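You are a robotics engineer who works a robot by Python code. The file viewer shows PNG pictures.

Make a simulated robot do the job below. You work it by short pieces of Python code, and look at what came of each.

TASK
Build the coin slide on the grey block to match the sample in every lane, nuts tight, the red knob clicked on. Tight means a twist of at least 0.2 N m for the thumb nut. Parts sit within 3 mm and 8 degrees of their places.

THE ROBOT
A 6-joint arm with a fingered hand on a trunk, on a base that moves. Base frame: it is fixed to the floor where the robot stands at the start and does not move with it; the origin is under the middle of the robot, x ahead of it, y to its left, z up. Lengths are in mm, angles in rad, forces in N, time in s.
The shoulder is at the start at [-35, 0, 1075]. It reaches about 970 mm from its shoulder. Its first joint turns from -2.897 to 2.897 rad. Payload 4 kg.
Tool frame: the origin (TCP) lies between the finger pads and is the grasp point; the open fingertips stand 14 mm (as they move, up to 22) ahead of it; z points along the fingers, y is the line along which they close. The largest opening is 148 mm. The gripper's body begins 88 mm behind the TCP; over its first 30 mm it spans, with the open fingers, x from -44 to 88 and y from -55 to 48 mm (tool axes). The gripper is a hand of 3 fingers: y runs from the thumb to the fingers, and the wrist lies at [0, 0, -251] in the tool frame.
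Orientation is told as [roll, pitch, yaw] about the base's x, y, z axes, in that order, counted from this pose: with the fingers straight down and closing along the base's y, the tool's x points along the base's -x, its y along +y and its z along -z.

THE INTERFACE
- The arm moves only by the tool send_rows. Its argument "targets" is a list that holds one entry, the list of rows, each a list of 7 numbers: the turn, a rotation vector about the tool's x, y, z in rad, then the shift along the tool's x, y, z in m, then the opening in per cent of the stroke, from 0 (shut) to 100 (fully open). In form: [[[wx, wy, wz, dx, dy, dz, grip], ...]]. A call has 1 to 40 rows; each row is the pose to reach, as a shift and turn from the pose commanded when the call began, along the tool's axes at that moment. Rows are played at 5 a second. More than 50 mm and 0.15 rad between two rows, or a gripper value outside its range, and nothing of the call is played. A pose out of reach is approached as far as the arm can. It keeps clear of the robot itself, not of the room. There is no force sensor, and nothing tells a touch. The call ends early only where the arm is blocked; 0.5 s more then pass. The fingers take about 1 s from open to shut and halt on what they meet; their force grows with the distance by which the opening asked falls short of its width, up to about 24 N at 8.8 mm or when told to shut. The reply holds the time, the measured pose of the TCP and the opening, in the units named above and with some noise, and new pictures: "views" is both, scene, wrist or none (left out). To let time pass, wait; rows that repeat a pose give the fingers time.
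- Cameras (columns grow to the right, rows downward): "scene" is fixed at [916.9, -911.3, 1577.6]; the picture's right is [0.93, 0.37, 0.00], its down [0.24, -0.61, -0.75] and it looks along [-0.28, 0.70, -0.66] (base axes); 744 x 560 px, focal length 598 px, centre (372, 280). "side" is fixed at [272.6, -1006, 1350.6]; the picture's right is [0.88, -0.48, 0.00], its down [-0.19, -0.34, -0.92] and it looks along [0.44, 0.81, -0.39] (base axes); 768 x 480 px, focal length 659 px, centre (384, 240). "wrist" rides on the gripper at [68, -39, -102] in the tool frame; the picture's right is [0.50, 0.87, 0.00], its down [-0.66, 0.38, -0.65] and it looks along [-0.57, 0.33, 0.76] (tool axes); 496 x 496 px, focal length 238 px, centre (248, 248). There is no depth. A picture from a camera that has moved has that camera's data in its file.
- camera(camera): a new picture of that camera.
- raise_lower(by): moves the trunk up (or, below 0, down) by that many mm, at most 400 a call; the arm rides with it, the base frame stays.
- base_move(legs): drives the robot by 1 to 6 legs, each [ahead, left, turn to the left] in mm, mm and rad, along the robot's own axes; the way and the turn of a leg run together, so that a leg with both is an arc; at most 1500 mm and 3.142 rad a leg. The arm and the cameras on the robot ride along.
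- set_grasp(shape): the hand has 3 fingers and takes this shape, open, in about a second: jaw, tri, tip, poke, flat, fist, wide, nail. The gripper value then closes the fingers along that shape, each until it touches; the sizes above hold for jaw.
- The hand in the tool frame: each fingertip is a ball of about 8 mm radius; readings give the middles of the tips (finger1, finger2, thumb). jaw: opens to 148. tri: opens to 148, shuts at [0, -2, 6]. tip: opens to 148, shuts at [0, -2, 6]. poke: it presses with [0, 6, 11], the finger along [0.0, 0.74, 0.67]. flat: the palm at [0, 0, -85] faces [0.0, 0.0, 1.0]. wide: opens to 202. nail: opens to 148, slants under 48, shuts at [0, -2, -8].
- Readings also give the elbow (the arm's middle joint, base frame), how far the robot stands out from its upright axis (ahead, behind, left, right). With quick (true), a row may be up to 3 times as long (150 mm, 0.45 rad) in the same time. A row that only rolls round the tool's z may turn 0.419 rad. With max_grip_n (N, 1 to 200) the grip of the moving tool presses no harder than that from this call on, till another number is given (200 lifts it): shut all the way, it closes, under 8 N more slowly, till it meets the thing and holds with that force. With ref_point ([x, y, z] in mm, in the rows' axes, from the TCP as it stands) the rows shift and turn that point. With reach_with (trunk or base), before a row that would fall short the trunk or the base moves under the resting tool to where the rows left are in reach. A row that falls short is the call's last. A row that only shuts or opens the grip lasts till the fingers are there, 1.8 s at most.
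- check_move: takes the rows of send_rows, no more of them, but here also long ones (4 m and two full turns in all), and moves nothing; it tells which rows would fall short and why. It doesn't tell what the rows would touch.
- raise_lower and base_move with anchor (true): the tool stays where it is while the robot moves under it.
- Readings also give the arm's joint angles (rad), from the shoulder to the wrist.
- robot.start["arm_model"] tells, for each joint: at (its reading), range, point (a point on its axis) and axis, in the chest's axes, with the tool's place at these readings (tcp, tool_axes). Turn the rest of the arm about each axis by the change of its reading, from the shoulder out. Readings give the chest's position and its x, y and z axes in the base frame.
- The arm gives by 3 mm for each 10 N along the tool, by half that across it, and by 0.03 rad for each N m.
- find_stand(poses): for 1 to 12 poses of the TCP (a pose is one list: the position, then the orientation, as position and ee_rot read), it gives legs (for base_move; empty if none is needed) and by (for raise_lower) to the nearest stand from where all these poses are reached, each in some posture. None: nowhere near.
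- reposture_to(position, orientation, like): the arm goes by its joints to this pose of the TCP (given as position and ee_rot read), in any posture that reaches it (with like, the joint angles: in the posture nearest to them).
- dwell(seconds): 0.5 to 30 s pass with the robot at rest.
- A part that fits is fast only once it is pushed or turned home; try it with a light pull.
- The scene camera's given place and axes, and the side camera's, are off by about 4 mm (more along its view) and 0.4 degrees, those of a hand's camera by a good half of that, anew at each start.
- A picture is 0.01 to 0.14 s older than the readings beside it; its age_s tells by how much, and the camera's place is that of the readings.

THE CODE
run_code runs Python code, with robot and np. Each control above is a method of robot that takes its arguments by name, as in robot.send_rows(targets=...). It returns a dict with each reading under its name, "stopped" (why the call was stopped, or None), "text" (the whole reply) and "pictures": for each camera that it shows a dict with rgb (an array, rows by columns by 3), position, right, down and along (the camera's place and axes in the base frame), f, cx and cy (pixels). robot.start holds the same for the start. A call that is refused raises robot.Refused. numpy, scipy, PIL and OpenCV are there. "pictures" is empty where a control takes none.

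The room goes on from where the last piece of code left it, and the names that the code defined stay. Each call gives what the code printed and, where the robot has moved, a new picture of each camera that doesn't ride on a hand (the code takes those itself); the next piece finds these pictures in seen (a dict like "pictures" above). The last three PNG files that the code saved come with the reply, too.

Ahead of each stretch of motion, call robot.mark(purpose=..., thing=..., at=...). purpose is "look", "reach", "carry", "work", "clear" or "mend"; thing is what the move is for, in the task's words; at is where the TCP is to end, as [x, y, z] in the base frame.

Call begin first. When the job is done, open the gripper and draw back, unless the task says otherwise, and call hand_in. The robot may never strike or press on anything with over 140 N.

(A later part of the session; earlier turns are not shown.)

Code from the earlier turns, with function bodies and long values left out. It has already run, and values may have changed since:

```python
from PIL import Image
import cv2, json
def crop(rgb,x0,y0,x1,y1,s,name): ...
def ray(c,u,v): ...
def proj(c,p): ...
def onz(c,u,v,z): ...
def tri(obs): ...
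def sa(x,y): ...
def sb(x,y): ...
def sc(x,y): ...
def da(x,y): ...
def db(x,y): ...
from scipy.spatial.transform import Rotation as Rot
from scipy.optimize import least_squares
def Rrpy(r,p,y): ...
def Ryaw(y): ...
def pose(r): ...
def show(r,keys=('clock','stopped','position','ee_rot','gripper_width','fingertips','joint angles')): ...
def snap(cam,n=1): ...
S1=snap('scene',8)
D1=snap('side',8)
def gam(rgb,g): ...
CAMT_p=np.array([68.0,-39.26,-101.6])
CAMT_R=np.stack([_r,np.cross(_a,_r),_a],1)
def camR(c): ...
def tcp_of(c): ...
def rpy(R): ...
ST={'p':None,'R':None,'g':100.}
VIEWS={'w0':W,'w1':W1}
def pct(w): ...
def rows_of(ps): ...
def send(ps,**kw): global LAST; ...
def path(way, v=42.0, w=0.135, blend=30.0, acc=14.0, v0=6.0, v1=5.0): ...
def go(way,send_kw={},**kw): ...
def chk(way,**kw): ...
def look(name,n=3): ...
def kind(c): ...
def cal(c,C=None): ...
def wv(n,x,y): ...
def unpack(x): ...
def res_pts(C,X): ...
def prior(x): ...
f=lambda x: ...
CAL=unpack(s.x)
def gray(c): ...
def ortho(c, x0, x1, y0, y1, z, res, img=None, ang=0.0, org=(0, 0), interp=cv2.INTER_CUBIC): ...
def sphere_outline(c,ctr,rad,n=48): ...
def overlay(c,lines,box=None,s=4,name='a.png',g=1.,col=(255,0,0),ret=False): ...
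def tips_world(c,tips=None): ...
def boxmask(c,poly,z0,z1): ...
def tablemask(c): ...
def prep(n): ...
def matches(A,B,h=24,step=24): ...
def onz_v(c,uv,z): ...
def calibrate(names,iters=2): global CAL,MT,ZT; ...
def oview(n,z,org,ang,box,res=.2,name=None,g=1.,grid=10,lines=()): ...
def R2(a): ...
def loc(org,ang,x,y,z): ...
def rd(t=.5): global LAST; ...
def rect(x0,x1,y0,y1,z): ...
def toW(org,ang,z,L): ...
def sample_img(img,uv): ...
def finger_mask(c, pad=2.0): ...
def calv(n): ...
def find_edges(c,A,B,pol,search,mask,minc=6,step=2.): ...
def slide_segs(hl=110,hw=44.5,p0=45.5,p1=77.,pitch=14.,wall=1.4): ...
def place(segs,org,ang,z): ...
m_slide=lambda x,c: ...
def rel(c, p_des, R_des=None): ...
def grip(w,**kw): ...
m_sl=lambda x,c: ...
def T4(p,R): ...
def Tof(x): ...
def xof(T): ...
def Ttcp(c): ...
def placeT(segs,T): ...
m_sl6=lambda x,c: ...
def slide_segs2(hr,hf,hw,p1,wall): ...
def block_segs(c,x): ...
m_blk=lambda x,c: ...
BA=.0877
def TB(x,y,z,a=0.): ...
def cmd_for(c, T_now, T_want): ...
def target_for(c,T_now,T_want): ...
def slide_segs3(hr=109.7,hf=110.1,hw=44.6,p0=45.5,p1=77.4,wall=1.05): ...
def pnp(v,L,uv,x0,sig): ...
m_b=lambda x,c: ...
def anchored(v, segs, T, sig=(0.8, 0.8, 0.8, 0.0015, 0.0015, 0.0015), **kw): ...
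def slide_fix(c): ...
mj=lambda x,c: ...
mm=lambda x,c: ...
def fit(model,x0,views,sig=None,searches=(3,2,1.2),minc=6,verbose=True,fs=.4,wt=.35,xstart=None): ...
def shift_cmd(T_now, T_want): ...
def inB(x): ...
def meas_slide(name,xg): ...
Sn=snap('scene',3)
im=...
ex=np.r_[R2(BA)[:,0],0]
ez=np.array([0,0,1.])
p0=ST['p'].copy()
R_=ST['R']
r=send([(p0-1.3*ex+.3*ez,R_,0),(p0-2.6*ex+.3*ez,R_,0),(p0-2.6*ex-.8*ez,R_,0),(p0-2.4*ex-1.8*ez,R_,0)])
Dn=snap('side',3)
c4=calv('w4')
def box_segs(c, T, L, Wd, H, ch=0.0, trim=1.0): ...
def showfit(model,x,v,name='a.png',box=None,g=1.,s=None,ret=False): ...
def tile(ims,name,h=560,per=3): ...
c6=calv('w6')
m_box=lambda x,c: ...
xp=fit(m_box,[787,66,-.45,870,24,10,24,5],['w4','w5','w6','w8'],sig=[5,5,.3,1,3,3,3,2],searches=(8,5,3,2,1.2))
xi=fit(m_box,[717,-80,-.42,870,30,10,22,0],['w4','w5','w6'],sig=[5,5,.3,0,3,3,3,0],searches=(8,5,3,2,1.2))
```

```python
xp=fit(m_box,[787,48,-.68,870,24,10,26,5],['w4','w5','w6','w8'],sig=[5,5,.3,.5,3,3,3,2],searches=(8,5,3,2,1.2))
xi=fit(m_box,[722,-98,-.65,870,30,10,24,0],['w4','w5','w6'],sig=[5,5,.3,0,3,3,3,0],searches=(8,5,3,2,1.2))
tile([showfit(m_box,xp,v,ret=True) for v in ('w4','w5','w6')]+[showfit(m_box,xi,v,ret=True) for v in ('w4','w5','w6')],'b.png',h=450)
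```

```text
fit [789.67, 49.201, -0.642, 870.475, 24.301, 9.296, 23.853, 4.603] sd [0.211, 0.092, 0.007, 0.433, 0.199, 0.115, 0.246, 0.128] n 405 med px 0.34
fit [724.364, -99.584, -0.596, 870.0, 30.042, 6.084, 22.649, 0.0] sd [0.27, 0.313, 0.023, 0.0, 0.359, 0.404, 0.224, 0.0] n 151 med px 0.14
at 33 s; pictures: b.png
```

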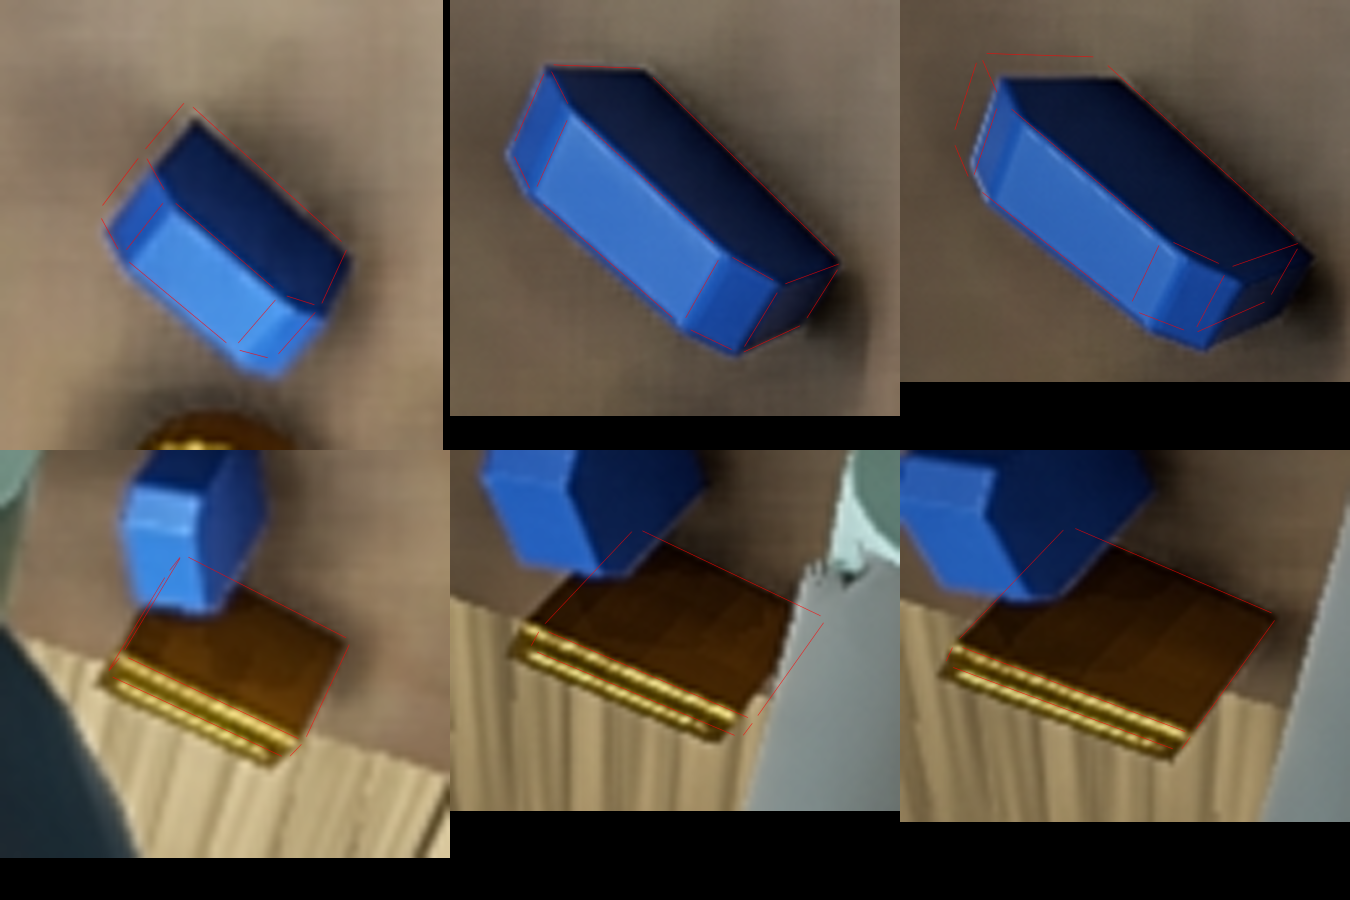

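```python
def unit(a): return np.array([np.cos(a),np.sin(a),0.])
def wrapto(a,ref): return a+2*np.pi*np.round((ref-a)/(2*np.pi))
def swing(p1,yaw0,yaw1,g,zc,R1=None,g0=None,up=None):
    # way points: straight up, across at height zc while turning from yaw0 to yaw1 (not wrapped), straight down to p1
    p0=ST['p'];g0=ST['g'] if g0 is None else g0;R1=Ryaw(yaw1) if R1 is None else R1
    a=np.r_[p0[:2],max(zc,p0[2])];b=np.r_[p1[:2],max(zc,p1[2])];way=[(a,ST['R'],g0)] if a[2]>p0[2]+.5 else []
    n=int(abs(yaw1-yaw0)//1.5)+1
    for k in range(1,n):
        t=k/n;way.append((a+t*(b-a),Ryaw(yaw0+t*(yaw1-yaw0)),g))
    way.append((b,R1,g))
    if b[2]>p1[2]+.5: way.append((np.array(p1,float),R1,g))
    return way
robot.mark(purpose='clear',thing='slide',at=(ST['p']+[0,0,50]).round(1).tolist())
r=grip(25,views='none');show(r)
sp_c=np.array([936.7,119.6,0]);sp_a=-.375
yaw=sp_a-np.pi-np.pi/6
hp=sp_c-13.5*unit(sp_a)+[0,0,908]
robot.mark(purpose='reach',thing='first spring',at=(hp-[0,0,23]).round(1).tolist())
way=swing(hp,-3.03,yaw,pct(25),968);chk(way)
r=go(way);show(r)
c=look('s1');crop(c['rgb'],0,0,496,496,2.5,'a.png')
```

```text
{'clock': 34.4, 'stopped': None, 'position': [689.2, -376.1, 912.1], 'ee_rot': [-0.023, -0.025, -3.035], 'gripper_width': 25.8, 'fingertips': [[15.2, 8.5, 4.9], [-16.7, 9.3, 4.5], [0.2, -20.8, 5.7]], 'joint angles': [0.564, 0.74, 0.0, 1.154, 0.091, 1.141, 0.571]}
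21 every row is in reach
fingertips at the last pose, as now bent (base frame): [[927.0, 107.0, 903.0], [907.0, 132.0, 903.0], [940.0, 136.0, 902.0]]
{'clock': 39.0, 'stopped': None, 'position': [923.1, 123.0, 907.1], 'ee_rot': [-0.002, -0.001, 2.245], 'gripper_width': 26.9, 'fingertips': [[17.2, 10.4, 5.7], [-18.2, 10.8, 5.5], [-0.1, -21.2, 6.3]], 'joint angles': [-0.353, 0.784, 0.0, 1.047, -0.061, 1.152, 2.545]}
s1 tcp [924.51, 124.68, 907.63] [-0.0007, -0.0023, 2.2444] cmd [924.14, 124.54, 908.0] [0.0, 0.0, 2.243]
at 39 s; pictures: scene, side, a.png
```

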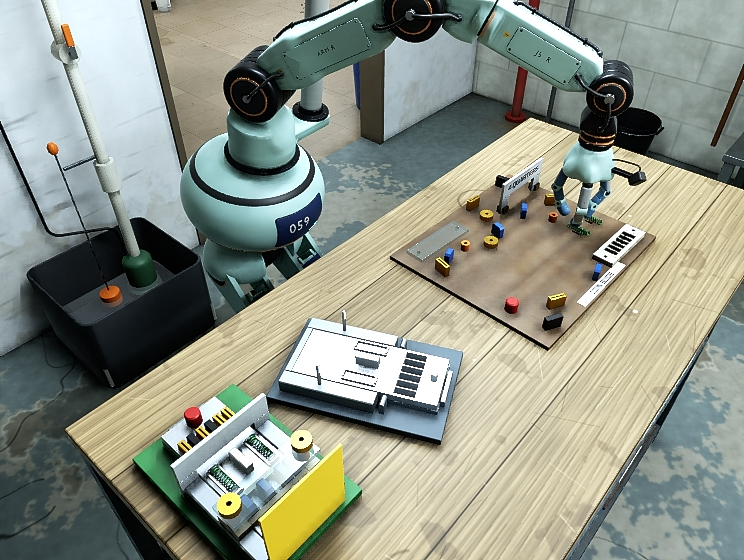

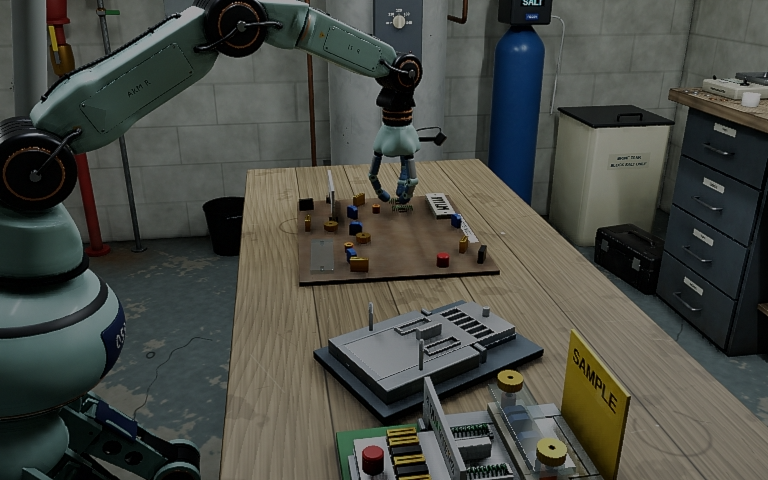

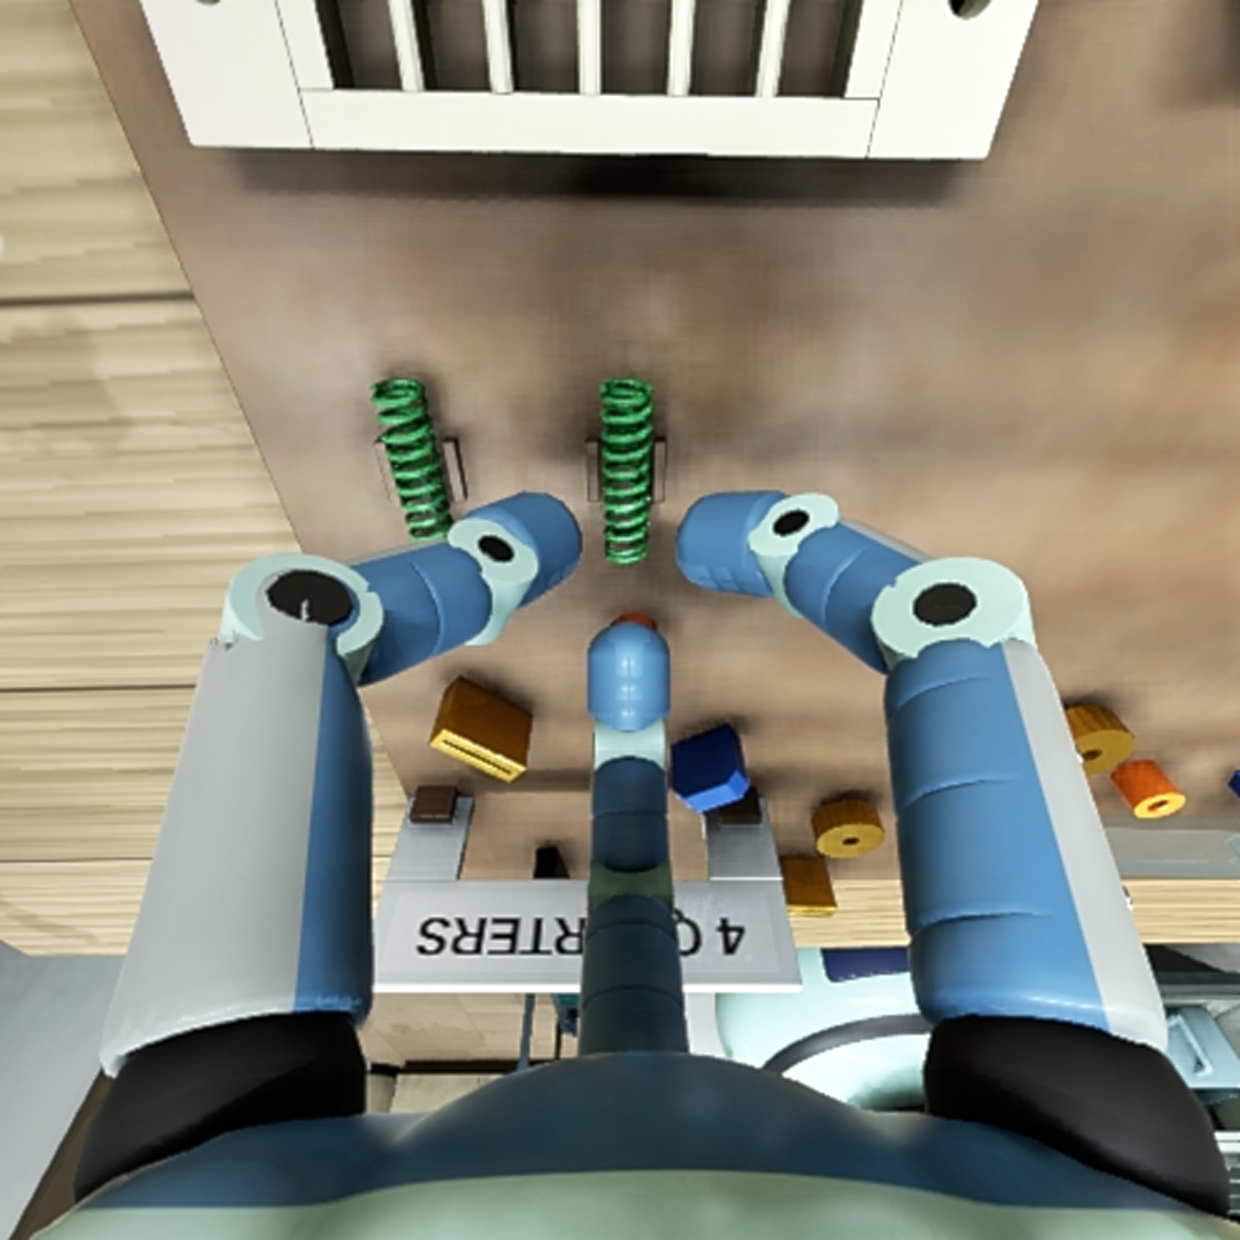

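```python
def spring_segs(c,T,L=42.,r=5.5):
    o=np.linalg.inv(T)[:3]@np.r_[c['position'],1];d=np.array([0,o[1],o[2]]);D_=np.linalg.norm(d);d/=D_;n=np.array([0,-d[2],d[1]]);out=[]
    for s in (-1,1):
        q=d*r*r/D_+s*n*r*np.sqrt(1-(r/D_)**2);out.append([q+[-L/2,0,0],q+[L/2,0,0]])
    t=np.linspace(0,2*np.pi,25)
    for x in (-L/2,L/2): out.append(np.c_[np.full(25,x),r*np.cos(t),r*np.sin(t)])
    return [np.array(l)@T[:3,:3].T+T[:3,3] for l in out]
def hull_fit(v,mask_fn,pts_fn,x0,sig,pad=10,ignore=True,verbose=True):
    # fits the outline (convex hull) of a model to the hull of a colour mask, by support lines
    cs=[calv(u) if not (isinstance(u,dict) and 'raw' in u) else u for u in (v if isinstance(v,list) else [v])];x0=np.array(x0,float);sig=np.array(sig,float);free=sig>0;x=x0.copy()
    A=np.linspace(0,2*np.pi,48,endpoint=False);N=np.c_[np.cos(A),np.sin(A)];data=[]
    for c in cs:
        uv=proj(c,pts_fn(x0));m=np.zeros(c['rgb'].shape[:2],np.uint8);cv2.fillConvexPoly(m,cv2.convexHull(uv.astype(np.int32)),1);m=cv2.dilate(m,np.ones((2*pad+1,2*pad+1),np.uint8))
        U=4;ys,xs=np.nonzero(m);x0_,x1_,y0_,y1_=xs.min(),xs.max()+1,ys.min(),ys.max()+1
        big=cv2.resize(c['rgb'][y0_:y1_,x0_:x1_],None,fx=U,fy=U,interpolation=cv2.INTER_LINEAR);k=mask_fn(big)&(cv2.resize(m[y0_:y1_,x0_:x1_],None,fx=U,fy=U,interpolation=cv2.INTER_NEAREST)>0)
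        k=cv2.morphologyEx(k.astype(np.uint8),cv2.MORPH_OPEN,np.ones((3,3),np.uint8));yy,xx=np.nonzero(k);q=np.c_[(xx+.5)/U+x0_,(yy+.5)/U+y0_]
        d=q@N.T;h=d.max(0);fm=finger_mask(c,1.) if ignore else np.zeros_like(m);e=q[d.argmax(0)]
        data.append((h,fm[e[:,1].astype(int),e[:,0].astype(int)]==0))
    def f(y):
        xx=x.copy();xx[free]=y;P_=pts_fn(xx);r=np.concatenate([((proj(c,P_)@N.T).max(0)-h)[ok] for c,(h,ok) in zip(cs,data)])
        f.r=r;return np.r_[np.sign(r)*np.sqrt(np.log1p(r*r)),(y-x0[free])/sig[free]]
    s=least_squares(f,x[free],x_scale=np.minimum(sig[free],1));x[free]=s.x;f(s.x)
    if verbose: print('hull',np.round(x,3).tolist(),'med px',np.round(np.median(abs(f.r)),2),len(f.r))
    return x
def green(im):
    im=im.astype(float);return (im[...,1]>im[...,0]*1.25+6)&(im[...,1]>im[...,2]*1.15+2)
_t=np.linspace(0,2*np.pi,40)
def spring_pts(x):
    L,r=x[6:8];Pp=np.vstack([np.c_[np.full(40,s*L/2),r*np.cos(_t),r*np.sin(_t)] for s in (-1,1)]);T=Tof(x);return Pp@T[:3,:3].T+T[:3,3]
c=VIEWS['s1']
xa=hull_fit(['s1','w4'],green,spring_pts,[936.7,119.6,875.5,0,0,-.375,42,5.5],[5,5,0,0,0,.2,3,1])
xa=hull_fit(['s1'],green,spring_pts,xa,[5,5,0,0,0,.2,3,1])
xb2=hull_fit(['s1'],green,spring_pts,[954,166,875.5,0,0,-.375,xa[6],xa[7]],[5,5,0,0,0,.03,0,0],pad=6)
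cc=calv('s1');overlay(cc,spring_segs(cc,Tof(xa),*xa[6:])+spring_segs(cc,Tof(xb2),*xb2[6:]),s=8)
oview('s1',882,(1010,95),1.195,(-80,80,-10,50),.12,'b.png');
```

```text
hull [936.342, 120.112, 875.5, 0.0, 0.0, -0.361, 41.199, 5.382] med px 0.46 96
hull [935.324, 120.885, 875.5, 0.0, 0.0, -0.367, 43.637, 5.591] med px 0.13 48
hull [953.666, 168.064, 875.5, 0.0, 0.0, -0.385, 43.637, 5.591] med px 0.31 25
a.png box 133 136 275 241 scale 8
at 39 s; pictures: a.png, b.png
```

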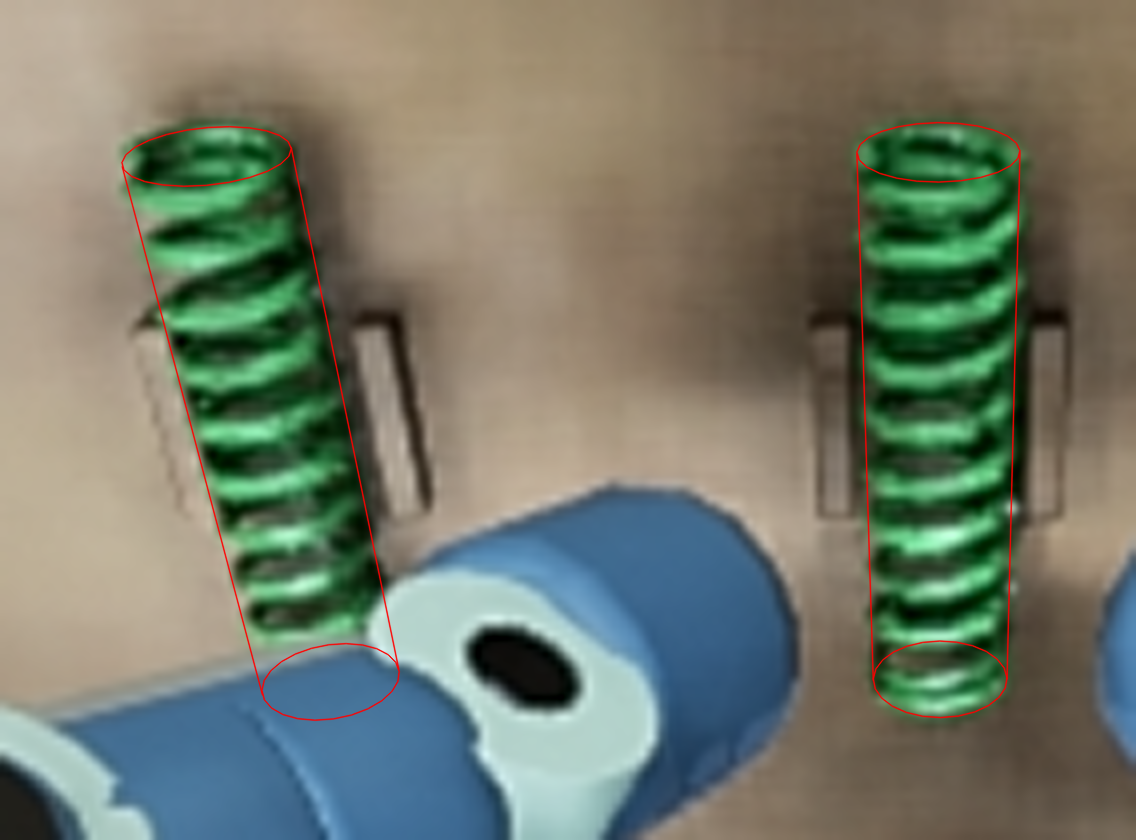

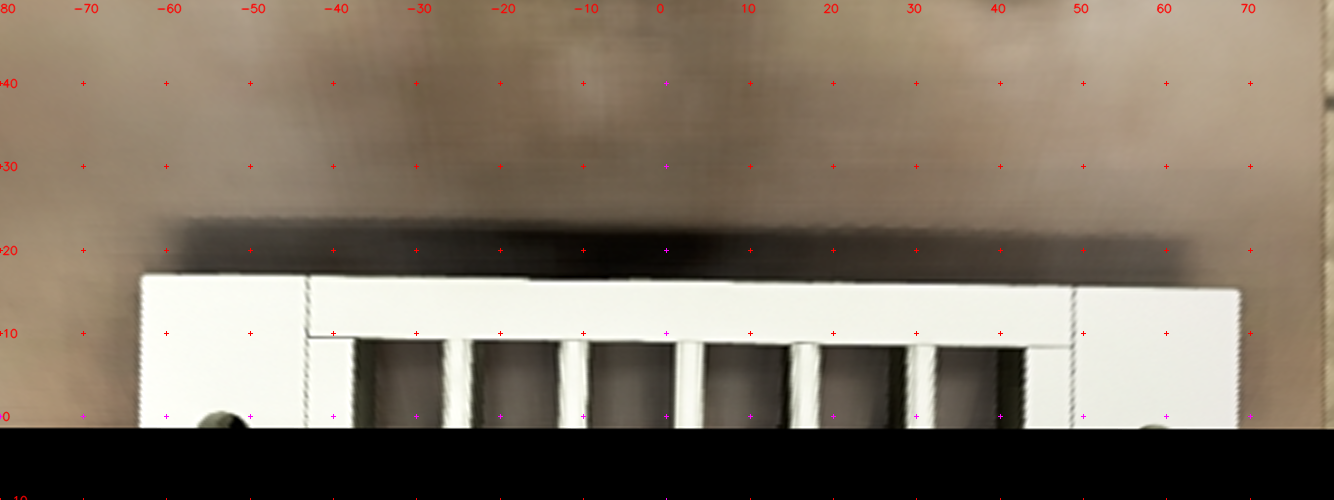

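```python
SP2=xb2.copy()
pd,Rd=rel(c,np.r_[xa[:2],885.2]-14.2*unit(xa[5]),Ryaw(xa[5]-np.pi-np.pi/6))
r=go([(pd+[0,0,12],Rd,ST['g']),(pd,Rd,ST['g'])],v=10,blend=5,v1=3);show(r)
r=grip(0,max_grip_n=5);show(r)
show(rd())
c=look('s2');cc=cal(c);overlay(cc,[sphere_outline(cc,t,8) for t in tips_world(c)],box=(170,130,330,310),s=7,g=.8)
```

```text
{'clock': 40.0, 'stopped': None, 'position': [922.7, 125.4, 884.5], 'ee_rot': [-0.002, -0.001, 2.245], 'gripper_width': 26.9, 'fingertips': [[17.2, 10.4, 5.7], [-18.2, 10.8, 5.5], [-0.1, -21.2, 6.3]], 'joint angles': [-0.354, 0.805, 0.0, 1.073, -0.063, 1.107, 2.548]}
{'clock': 41.3, 'stopped': None, 'position': [923.2, 126.6, 886.4], 'ee_rot': [-0.002, -0.001, 2.247], 'gripper_width': 6.6, 'fingertips': [[14.5, 8.5, 6.2], [-5.7, 3.1, 6.2], [0.5, -11.6, 5.9]], 'joint angles': [-0.354, 0.803, 0.0, 1.075, -0.063, 1.105, 2.548]}
{'clock': 41.8, 'stopped': None, 'position': [923.7, 126.9, 886.6], 'ee_rot': [-0.003, -0.001, 2.247], 'gripper_width': 6.9, 'fingertips': [[13.2, 10.1, 5.7], [-0.6, 0.8, 3.0], [-0.5, -10.8, 5.8]], 'joint angles': [-0.354, 0.803, 0.0, 1.073, -0.061, 1.105, 2.546]}
s2 tcp [922.83, 126.65, 886.84] [-0.0022, -0.0004, 2.2482] cmd [921.7, 125.84, 885.57] [0.0007, 0.0023, 2.2496]
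a.png box 170 130 330 310 scale 7
at 42 s; pictures: scene, side, a.png
```

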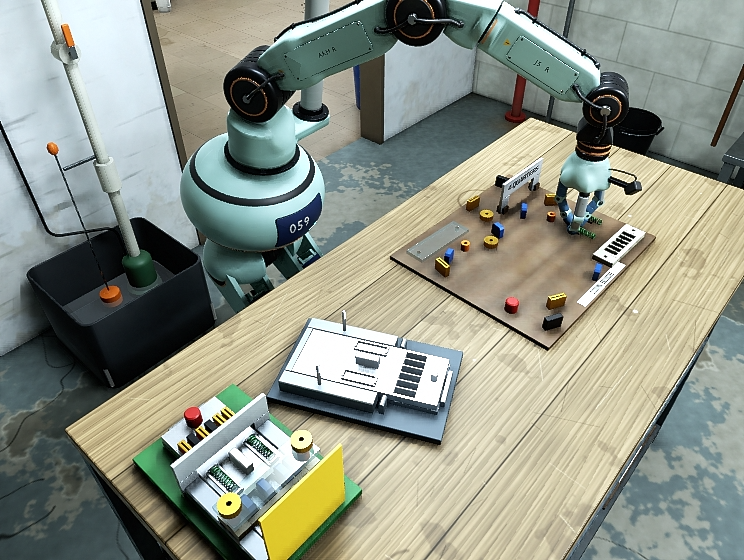

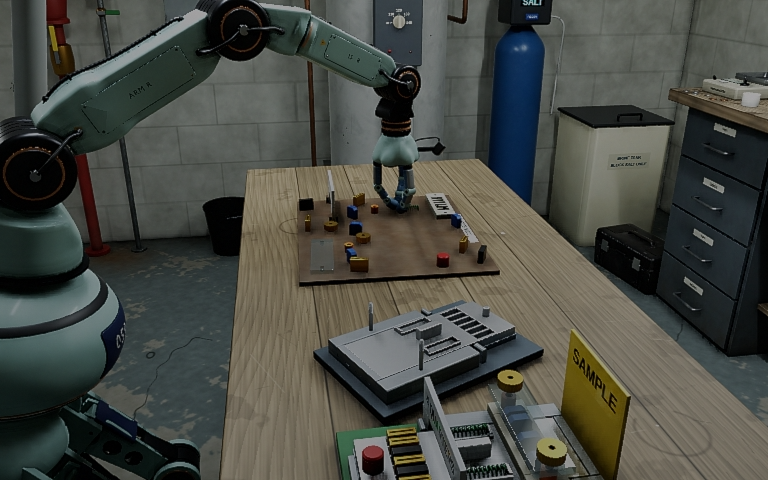

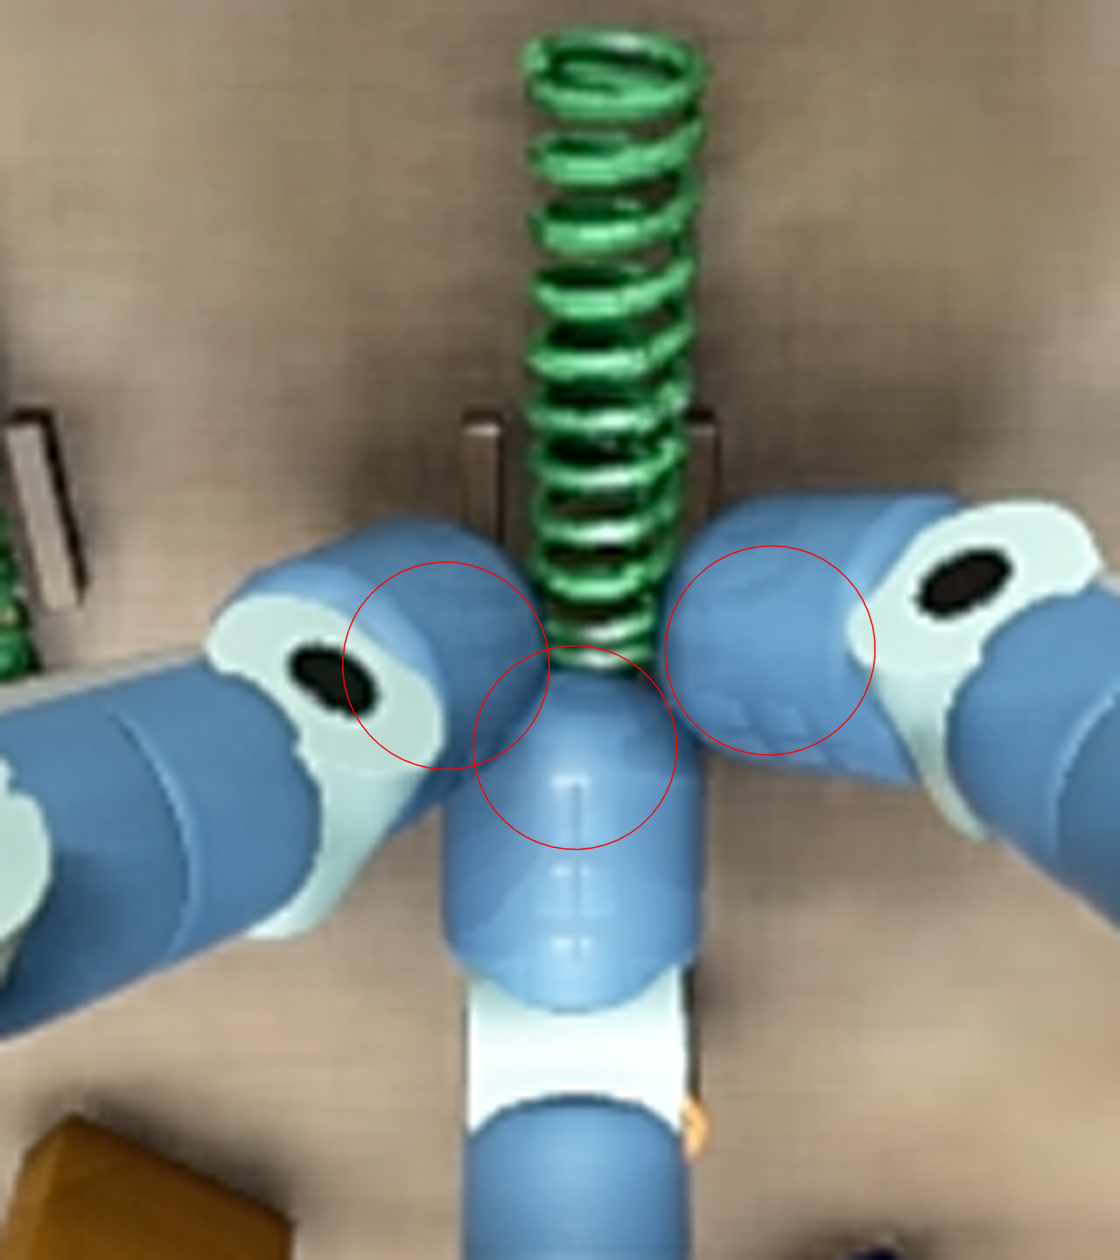

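```python
def spring_held(name,x0,fixed=True):
    vs=[name]
    if fixed: vs+=[snap('scene',2),snap('side',2)]
    return hull_fit(vs,green,spring_pts,list(x0[:6])+[43.6,5.55],[5,5,5,0,.2,.2,0,0],pad=5 if fixed else 10)
x0=np.r_[xa[:3]+12*unit(xa[5]),0,0,xa[5]]
xh=hull_fit(['s2'],green,spring_pts,list(x0)+[43.6,5.55],[5,5,5,0,.2,.2,0,0],pad=12)
G=np.linalg.inv(Ttcp(c))@Tof(xh)
robot.mark(purpose='carry',thing='first spring',at=[665,-402,912])
r=go([(ST['p']+[0,0,28],ST['R'],0)],v=8,v0=4);show(r)
c=look('s3')
xh=hull_fit(['s3'],green,spring_pts,list(xof(Ttcp(c)@G))+[43.6,5.55],[5,5,5,0,.2,.2,0,0],pad=14)
cc=calv('s3');Dn=snap('side',3);Sn=snap('scene',3)
tile([overlay(k,spring_segs(k,Tof(xh),43.6,5.55),s=None,ret=True,g=.8) for k in (cc,cal(Dn),cal(Sn))],'a.png',h=480)
```

```text
hull [947.266, 114.936, 877.264, 0.0, -0.039, -0.383, 43.6, 5.55] med px 0.12 25
{'clock': 43.3, 'stopped': None, 'position': [920.8, 125.8, 914.5], 'ee_rot': [-0.002, -0.001, 2.247], 'gripper_width': 0.0, 'fingertips': [[9.2, 4.4, 6.3], [-2.9, 2.6, 5.9], [-0.3, -6.6, 6.4]], 'joint angles': [-0.356, 0.768, 0.0, 1.058, -0.061, 1.157, 2.546]}
s3 tcp [921.2, 126.85, 913.98] [-0.0034, -0.0032, 2.2469] cmd [921.7, 125.84, 913.57] [0.0007, 0.0023, 2.2496]
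hull [951.348, 115.187, 890.954, 0.002, -0.371, -0.358, 43.6, 5.55] med px 0.31 48
at 43 s; pictures: scene, side, a.png
```

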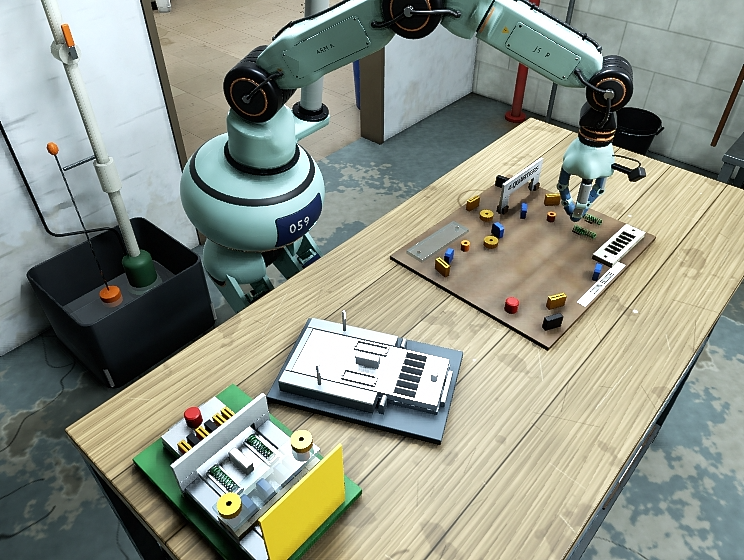

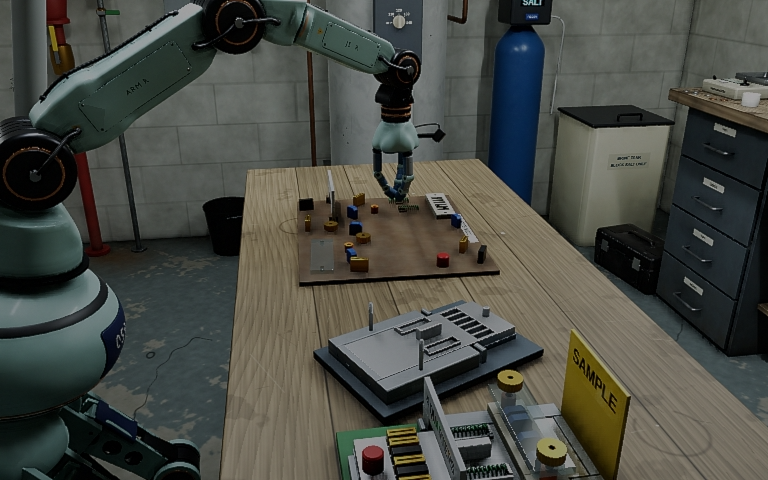

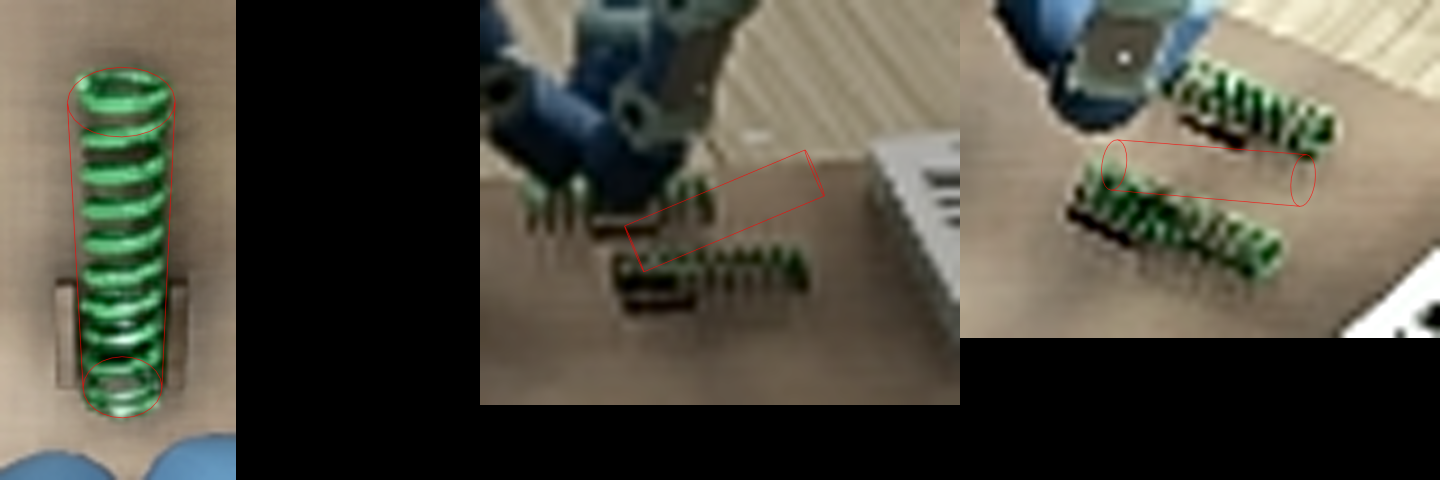

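```python
def hsvm(im): return cv2.cvtColor(im,cv2.COLOR_RGB2HSV).astype(int)
def blue(im):
    im=im.astype(float);return (im[...,2]>im[...,0]*1.9+8)&(im[...,2]>im[...,1]*1.42)
def brass(im):
    h=hsvm(im);return (h[...,0]>8)&(h[...,0]<34)&(h[...,1]>150)|((h[...,0]>22)&(h[...,0]<34)&(h[...,1]>95)&(h[...,2]>170))
def orange(im):
    h=hsvm(im);return (h[...,0]<26)&(h[...,1]>150)
def red(im):
    h=hsvm(im);return ((h[...,0]<7)|(h[...,0]>170))&(h[...,1]>125)
def black(im):
    h=hsvm(im);return (h[...,2]<38)|((h[...,2]<125)&(im[...,2].astype(int)>=im[...,0].astype(int)-1))
def box_pts(L,Wd,H,ch=0):
    prof=[(-L/2,0),(L/2,0),(L/2,H-ch),(L/2-ch,H),(-L/2+ch,H),(-L/2,H-ch)]
    return np.array([(a,s*Wd/2,b) for a,b in prof for s in (-1,1)],float)
def cyl_pts(r,z0,z1): return np.vstack([np.c_[r*np.cos(_t),r*np.sin(_t),np.full(40,z)] for z in (z0,z1)])
def tr(T,Pp): return np.asarray(Pp,float)@T[:3,:3].T+T[:3,3]
boxfn=lambda x:tr(Tof(x),box_pts(*x[6:10]))
cylfn=lambda x:tr(Tof(x),cyl_pts(*x[6:9]))
Sn=snap('scene',4);Dn=snap('side',4);cS=cal(S1)
def guess(p,q,z):
    a,b=onz(cS,*sa(*p)[1:],z),onz(cS,*sa(*q)[1:],z);d=b-a;return [*(a+b)[:2]/2,870,0,0,np.arctan2(d[1],d[0])]
G0={'insA':(guess((287,590),(342,627),893),brass,[30,10,23,0]),'insB':(guess((440,312),(493,280),893),brass,[30,10,23,0]),'insC':(guess((828,275),(903,272),893),brass,[30,10,23,0]),'insD':(guess((845,797),(928,768),893),brass,[30,10,23,0]),
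'blkA':(guess((824,900),(908,872),893),black,[30,10,23,0]),'blkB':(guess((587,178),(650,195),893),black,[30,10,23,0]),
'pawlA':(guess((337,572),(358,542),894),blue,[24,9.5,24,4.6]),'pawlB':([789.7,48.5,870,0,0,-.642],blue,[24,9.5,24,4.6]),'pawlC':(guess((718,345),(723,315),894),blue,[24,9.5,24,4.6]),'pawlD':(guess((1088,652),(1098,618),894),blue,[24,9.5,24,4.6])}
PARTS={};ims=[]
for k,(x0,mf,dm) in G0.items():
    vs=[S1] if k in('pawlA',) else [S1,D1]
    if k in ('insD','pawlA','pawlB','pawlD'): vs=vs+['w4']
    if k in ('insC',): vs=vs+['s1']
    print(k,end=' ')
    x=hull_fit(vs,mf,boxfn,list(x0)+dm,[5,5,0,0,0,.3,1,1,1,0],pad=4);PARTS[k]=x
    for v in (S1,D1): ims.append(showfit(lambda x,c:box_segs(c,Tof(x),*x[6:]),x,v,ret=True,g=.8))
tile(ims,'a.png',h=240,per=6)
for k,xy,mf,dm in (('spA',(744.2,-16),orange,[7.5,0,16]),('spB',(881,137),orange,[7.5,0,16]),('nutA',(786.7,10.5),brass,[14,5,16]),('nutB',(758.3,92.4),brass,[14,5,16]),('knob',(860,-145.8),red,[10,0,19])):
    print(k,end=' ');PARTS[k]=hull_fit([Sn,Dn] if k in('spB','knob') else ['w4'],mf,cylfn,[*xy,870,0,0,0]+dm,[4,4,0,0,0,0,1,0,.5],pad=4)
xa=hull_fit(['s3'],green,spring_pts,[947,115,875.5,0,0,-.375,43.6,5.55],[5,5,0,0,0,.2,1,0])
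```

```text
insA hull [724.153, -96.281, 870.0, 0.0, 0.0, -0.623, 28.147, 8.878, 21.841, 0.0] med px 0.45 96
insB hull [723.477, 123.705, 870.0, 0.0, 0.0, 1.092, 29.148, 8.692, 21.757, 0.0] med px 0.46 96
insC hull [871.131, 196.281, 870.0, 0.0, 0.0, 0.49, 29.154, 7.768, 24.8, 0.0] med px 0.69 129
insD hull [928.092, -112.722, 870.0, 0.0, 0.0, 0.716, 28.168, 7.388, 24.047, 0.0] med px 0.7 144
blkA hull [931.038, -162.333, 870.0, 0.0, 0.0, 0.734, 28.454, 8.241, 22.038, 0.0] med px 0.2 96
blkB hull [763.564, 226.301, 870.0, 0.0, 0.0, -0.082, 29.066, 9.512, 21.504, 0.0] med px 0.53 96
pawlA hull [725.443, -62.229, 870.0, 0.0, 0.0, 1.537, 22.904, 8.097, 23.526, 4.6] med px 1.42 63
pawlB hull [790.267, 46.832, 870.0, 0.0, 0.0, -0.643, 22.756, 8.184, 24.644, 4.6] med px 0.52 144
pawlC hull [824.881, 132.917, 870.0, 0.0, 0.0, 1.774, 22.822, 7.068, 22.929, 4.6] med px 0.75 96
pawlD hull [983.288, -9.731, 870.0, 0.0, 0.0, 1.426, 21.527, 5.576, 24.506, 4.6] med px 0.74 132
spA hull [744.234, -17.021, 870.0, 0.0, 0.0, 0.0, 7.436, 0.0, 15.554] med px 0.37 48
spB hull [879.529, 138.682, 870.0, 0.0, 0.0, 0.0, 6.188, 0.0, 15.168] med px 0.33 96
nutA hull [787.085, 10.007, 870.0, 0.0, 0.0, 0.0, 13.274, 5.0, 15.732] med px 0.36 48
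nutB hull [758.478, 92.027, 870.0, 0.0, 0.0, 0.0, 13.417, 5.0, 15.96] med px 0.2 48
knob hull [861.064, -145.722, 870.0, 0.0, 0.0, 0.0, 10.103, 0.0, 19.314] med px 0.38 96
hull [947.015, 116.652, 875.5, 0.0, 0.0, -0.366, 42.892, 5.55] med px 0.16 48
at 43 s; pictures: a.png
```

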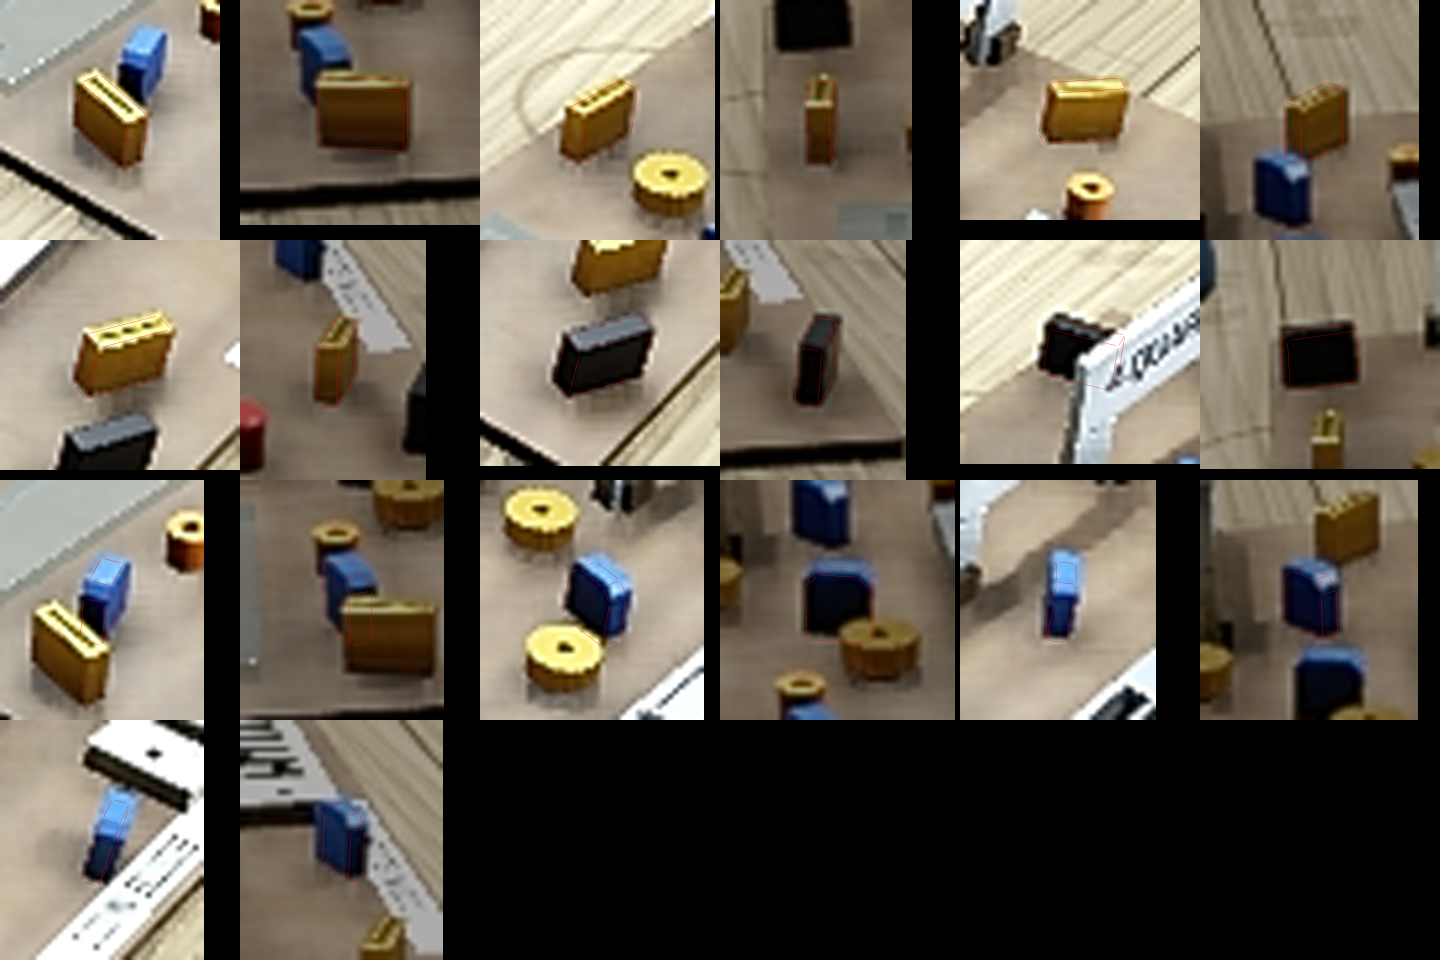

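```python
def camtool():
    R=CAMT_R@Rot.from_rotvec(CAL['wrist'][3:]/1000).as_matrix();p=CAMT_p+CAMT_R@CAL['wrist'][:3]
    return dict(position=p,right=R[:,0],down=R[:,1],along=R[:,2],f=238.5,cx=248.,cy=248.)
ct=camtool();e1=unit(np.pi/6);n1=unit(np.pi/6-np.pi/2)
for off in (8,9,10,11):
    out=[]
    for rr,pp in ((82,[(1081,421),(1134,587)]),(20.1,[(791,521),(945,603)])):
        q=[]
        for u,v in pp:
            o,d=ray(ct,u/2.5,v/2.5);X=o+d*(off-o@n1)/(d@n1);q.append(np.array([X@e1,X[2]]))
        out.append((q[0].round(1).tolist(),q[1].round(1).tolist(),round(np.linalg.norm(q[0]-[rr,6]),1),round(np.linalg.norm(q[0]-q[1]),1)))
    print(off,out)
```

```text
8 [([78.4, -17.5], [67.3, -48.8], np.float64(23.8), np.float64(33.2)), ([37.0, -10.4], [50.5, -41.3], np.float64(23.5), np.float64(33.7))]
9 [([77.8, -18.8], [66.8, -49.6], np.float64(25.2), np.float64(32.7)), ([37.0, -11.9], [50.3, -42.2], np.float64(24.6), np.float64(33.1))]
10 [([77.2, -20.2], [66.4, -50.4], np.float64(26.6), np.float64(32.1)), ([37.0, -13.3], [50.1, -43.1], np.float64(25.7), np.float64(32.6))]
11 [([76.5, -21.5], [65.9, -51.2], np.float64(28.0), np.float64(31.6)), ([37.0, -14.7], [50.0, -44.1], np.float64(26.8), np.float64(32.1))]
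at 43 s; pictures: none, as the robot has not moved
```

```python
FANG=[np.pi/6,5*np.pi/6,-np.pi/2]   # finger1, finger2, thumb in the tool frame
def hand_spheres(rs):
    out=[]
    for k,(a,r) in enumerate(zip(FANG,np.broadcast_to(rs,3))):
        e=unit(a);sl=np.radians(np.interp(r,[0,8,20,82],[62,52,43,-10]));tp=np.array([r,6.]);pin=tp+24.6*np.array([np.sin(sl),-np.cos(sl)])
        mid=np.array([np.interp(r,[8,20,82],[47,50.3,66.8]),np.interp(r,[8,20,82],[-39,-42.2,-49.6])]);base=np.array([38,-90.])
        for q,rad in [(tp,8),(tp+.2*(pin-tp),9.7),(tp+.45*(pin-tp),10.2),(tp+.7*(pin-tp),10.2),(pin,10),(pin+.33*(mid-pin),9.5),(pin+.66*(mid-pin),9.5),(mid,12),(mid+.33*(base-mid),12),(mid+.66*(base-mid),12)]:
            out.append([*(e*q[0]+[0,0,q[1]]),rad,k])
    out+=[[0,0,-125,45,3],[76,-44,-112,24,4]]
    return np.array(out)
def sdf_box(Pw,T,lo,hi):
    q=tr(np.linalg.inv(T),Pw);lo,hi=np.array(lo,float),np.array(hi,float);d=np.abs(q-(lo+hi)/2)-(hi-lo)/2
    return np.linalg.norm(np.maximum(d,0),axis=1)+np.minimum(d.max(1),0)
def sdf_cyl(Pw,xy,r,z0,z1):
    d=np.c_[np.linalg.norm(Pw[:,:2]-np.array(xy)[:2],axis=1)-r,np.abs(Pw[:,2]-(z0+z1)/2)-(z1-z0)/2]
    return np.linalg.norm(np.maximum(d,0),axis=1)+np.minimum(d.max(1),0)
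OB={}
def ob_box(x,L,Wd,H,z0=0): T=Tof(x);return lambda Pw:sdf_box(Pw,T,[-L/2,-Wd/2,z0],[L/2,Wd/2,H])
def ob_cyl(xy,r,z0,z1): return lambda Pw:sdf_cyl(Pw,xy,r,z0,z1)
for k,x in PARTS.items():
    OB[k]=ob_box(x,30,10,23) if k[:3] in('ins','blk') else ob_box(x,24,10,24) if k[:4]=='pawl' else ob_cyl(x[:2],{'sp':7.5,'nu':14,'kn':10.3}[k[:2]],870,889.5 if k=='knob' else 886)
GATE=np.r_[loc((1010,95),1.195,2.9,-3.5,870),0,0,1.181]
OB['gate']=ob_box(GATE,132,40,12);OB['spring2']=ob_box([*SP2[:2],870,0,0,SP2[5]],44,11,11)
OB['face']=ob_box([804.4,188.7,870,0,0,1.19],140,7,70.5);OB['cover']=ob_box([692,-24,870,0,0,1.14],134,40,4)
OB['board']=lambda Pw:Pw[:,2]-870
def clearance(p,R,rs,skip=(),top=4,show_=True):
    Hs=hand_spheres(rs);Pw=Hs[:,:3]@R.T+p;res=[]
    for k,f in OB.items():
        if k in skip: continue
        d=f(Pw)-Hs[:,3];i=d.argmin();res.append((round(float(d[i]),1),k,['f1','f2','th','palm','cam'][int(Hs[i,4])]))
    res.sort()
    if show_: print(res[:top])
    return res
def pinch_pose(ctr,ang_free,L,free=1,rt=7.5):
    # two tips on the ends of a thing of length L; the third finger (index free) points along ang_free
    r=(L+2*rt)/np.sqrt(3);yaw=ang_free-(np.pi-FANG[free])
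    return np.array(ctr,float)+unit(ang_free)*r/2,yaw,r
pg,yaw,rc=pinch_pose([*xa[:2],884.6],xa[5]-np.pi/2,43.5);print(pg,yaw,rc)
clearance(pg,Ryaw(yaw),rc+3.5);
```

```text
[941.  100.9 884.6] -2.4600167236456434 33.77499074759311
[(0.6, 'board', 'f1'), (4.5, 'gate', 'f1'), (16.4, 'spB', 'th'), (31.5, 'spring2', 'th')]
at 43 s; pictures: none, as the robot has not moved
```

```python
robot.mark(purpose='mend',thing='first spring (grip it anew, end to end)',at=pg.round(1).tolist())
wo=2*(rc+3.5-8)
way=[(np.r_[(ST['p'][:2]+pg[:2])/2,916],Ryaw((-4.035+yaw)/2),pct(wo)),(np.r_[pg[:2],910],Ryaw(yaw),pct(wo)),(np.r_[pg[:2],900],Ryaw(yaw),pct(wo))]
r=go(way,blend=15);show(r)
c=look('s4')
xa=hull_fit(['s4'],green,spring_pts,[*xa[:6],43.3,5.55],[5,5,0,0,0,.2,1,0])
cc=calv('s4');overlay(cc,spring_segs(cc,Tof(xa),*xa[6:])+[sphere_outline(cc,t,8) for t in tips_world(c)],box=(100,100,400,340),s=4)
```

```text
{'clock': 47.1, 'stopped': None, 'position': [941.3, 100.2, 898.8], 'ee_rot': [-0.003, -0.004, -2.462], 'gripper_width': 58.7, 'fingertips': [[31.7, 19.2, 5.5], [-32.2, 17.7, 6.5], [0.1, -36.2, 6.3]], 'joint angles': [-0.314, 0.853, 0.0, 0.929, -0.056, 1.203, 0.927]}
s4 tcp [940.44, 99.83, 899.56] [-0.0012, -0.0045, -2.4621] cmd [940.98, 100.88, 900.0] [0.0, 0.0, -2.46]
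hull [946.882, 114.875, 875.5, 0.0, 0.0, -0.373, 42.519, 5.55] med px 0.4 48
a.png box 100 100 400 340 scale 4
at 47 s; pictures: scene, side, a.png
```

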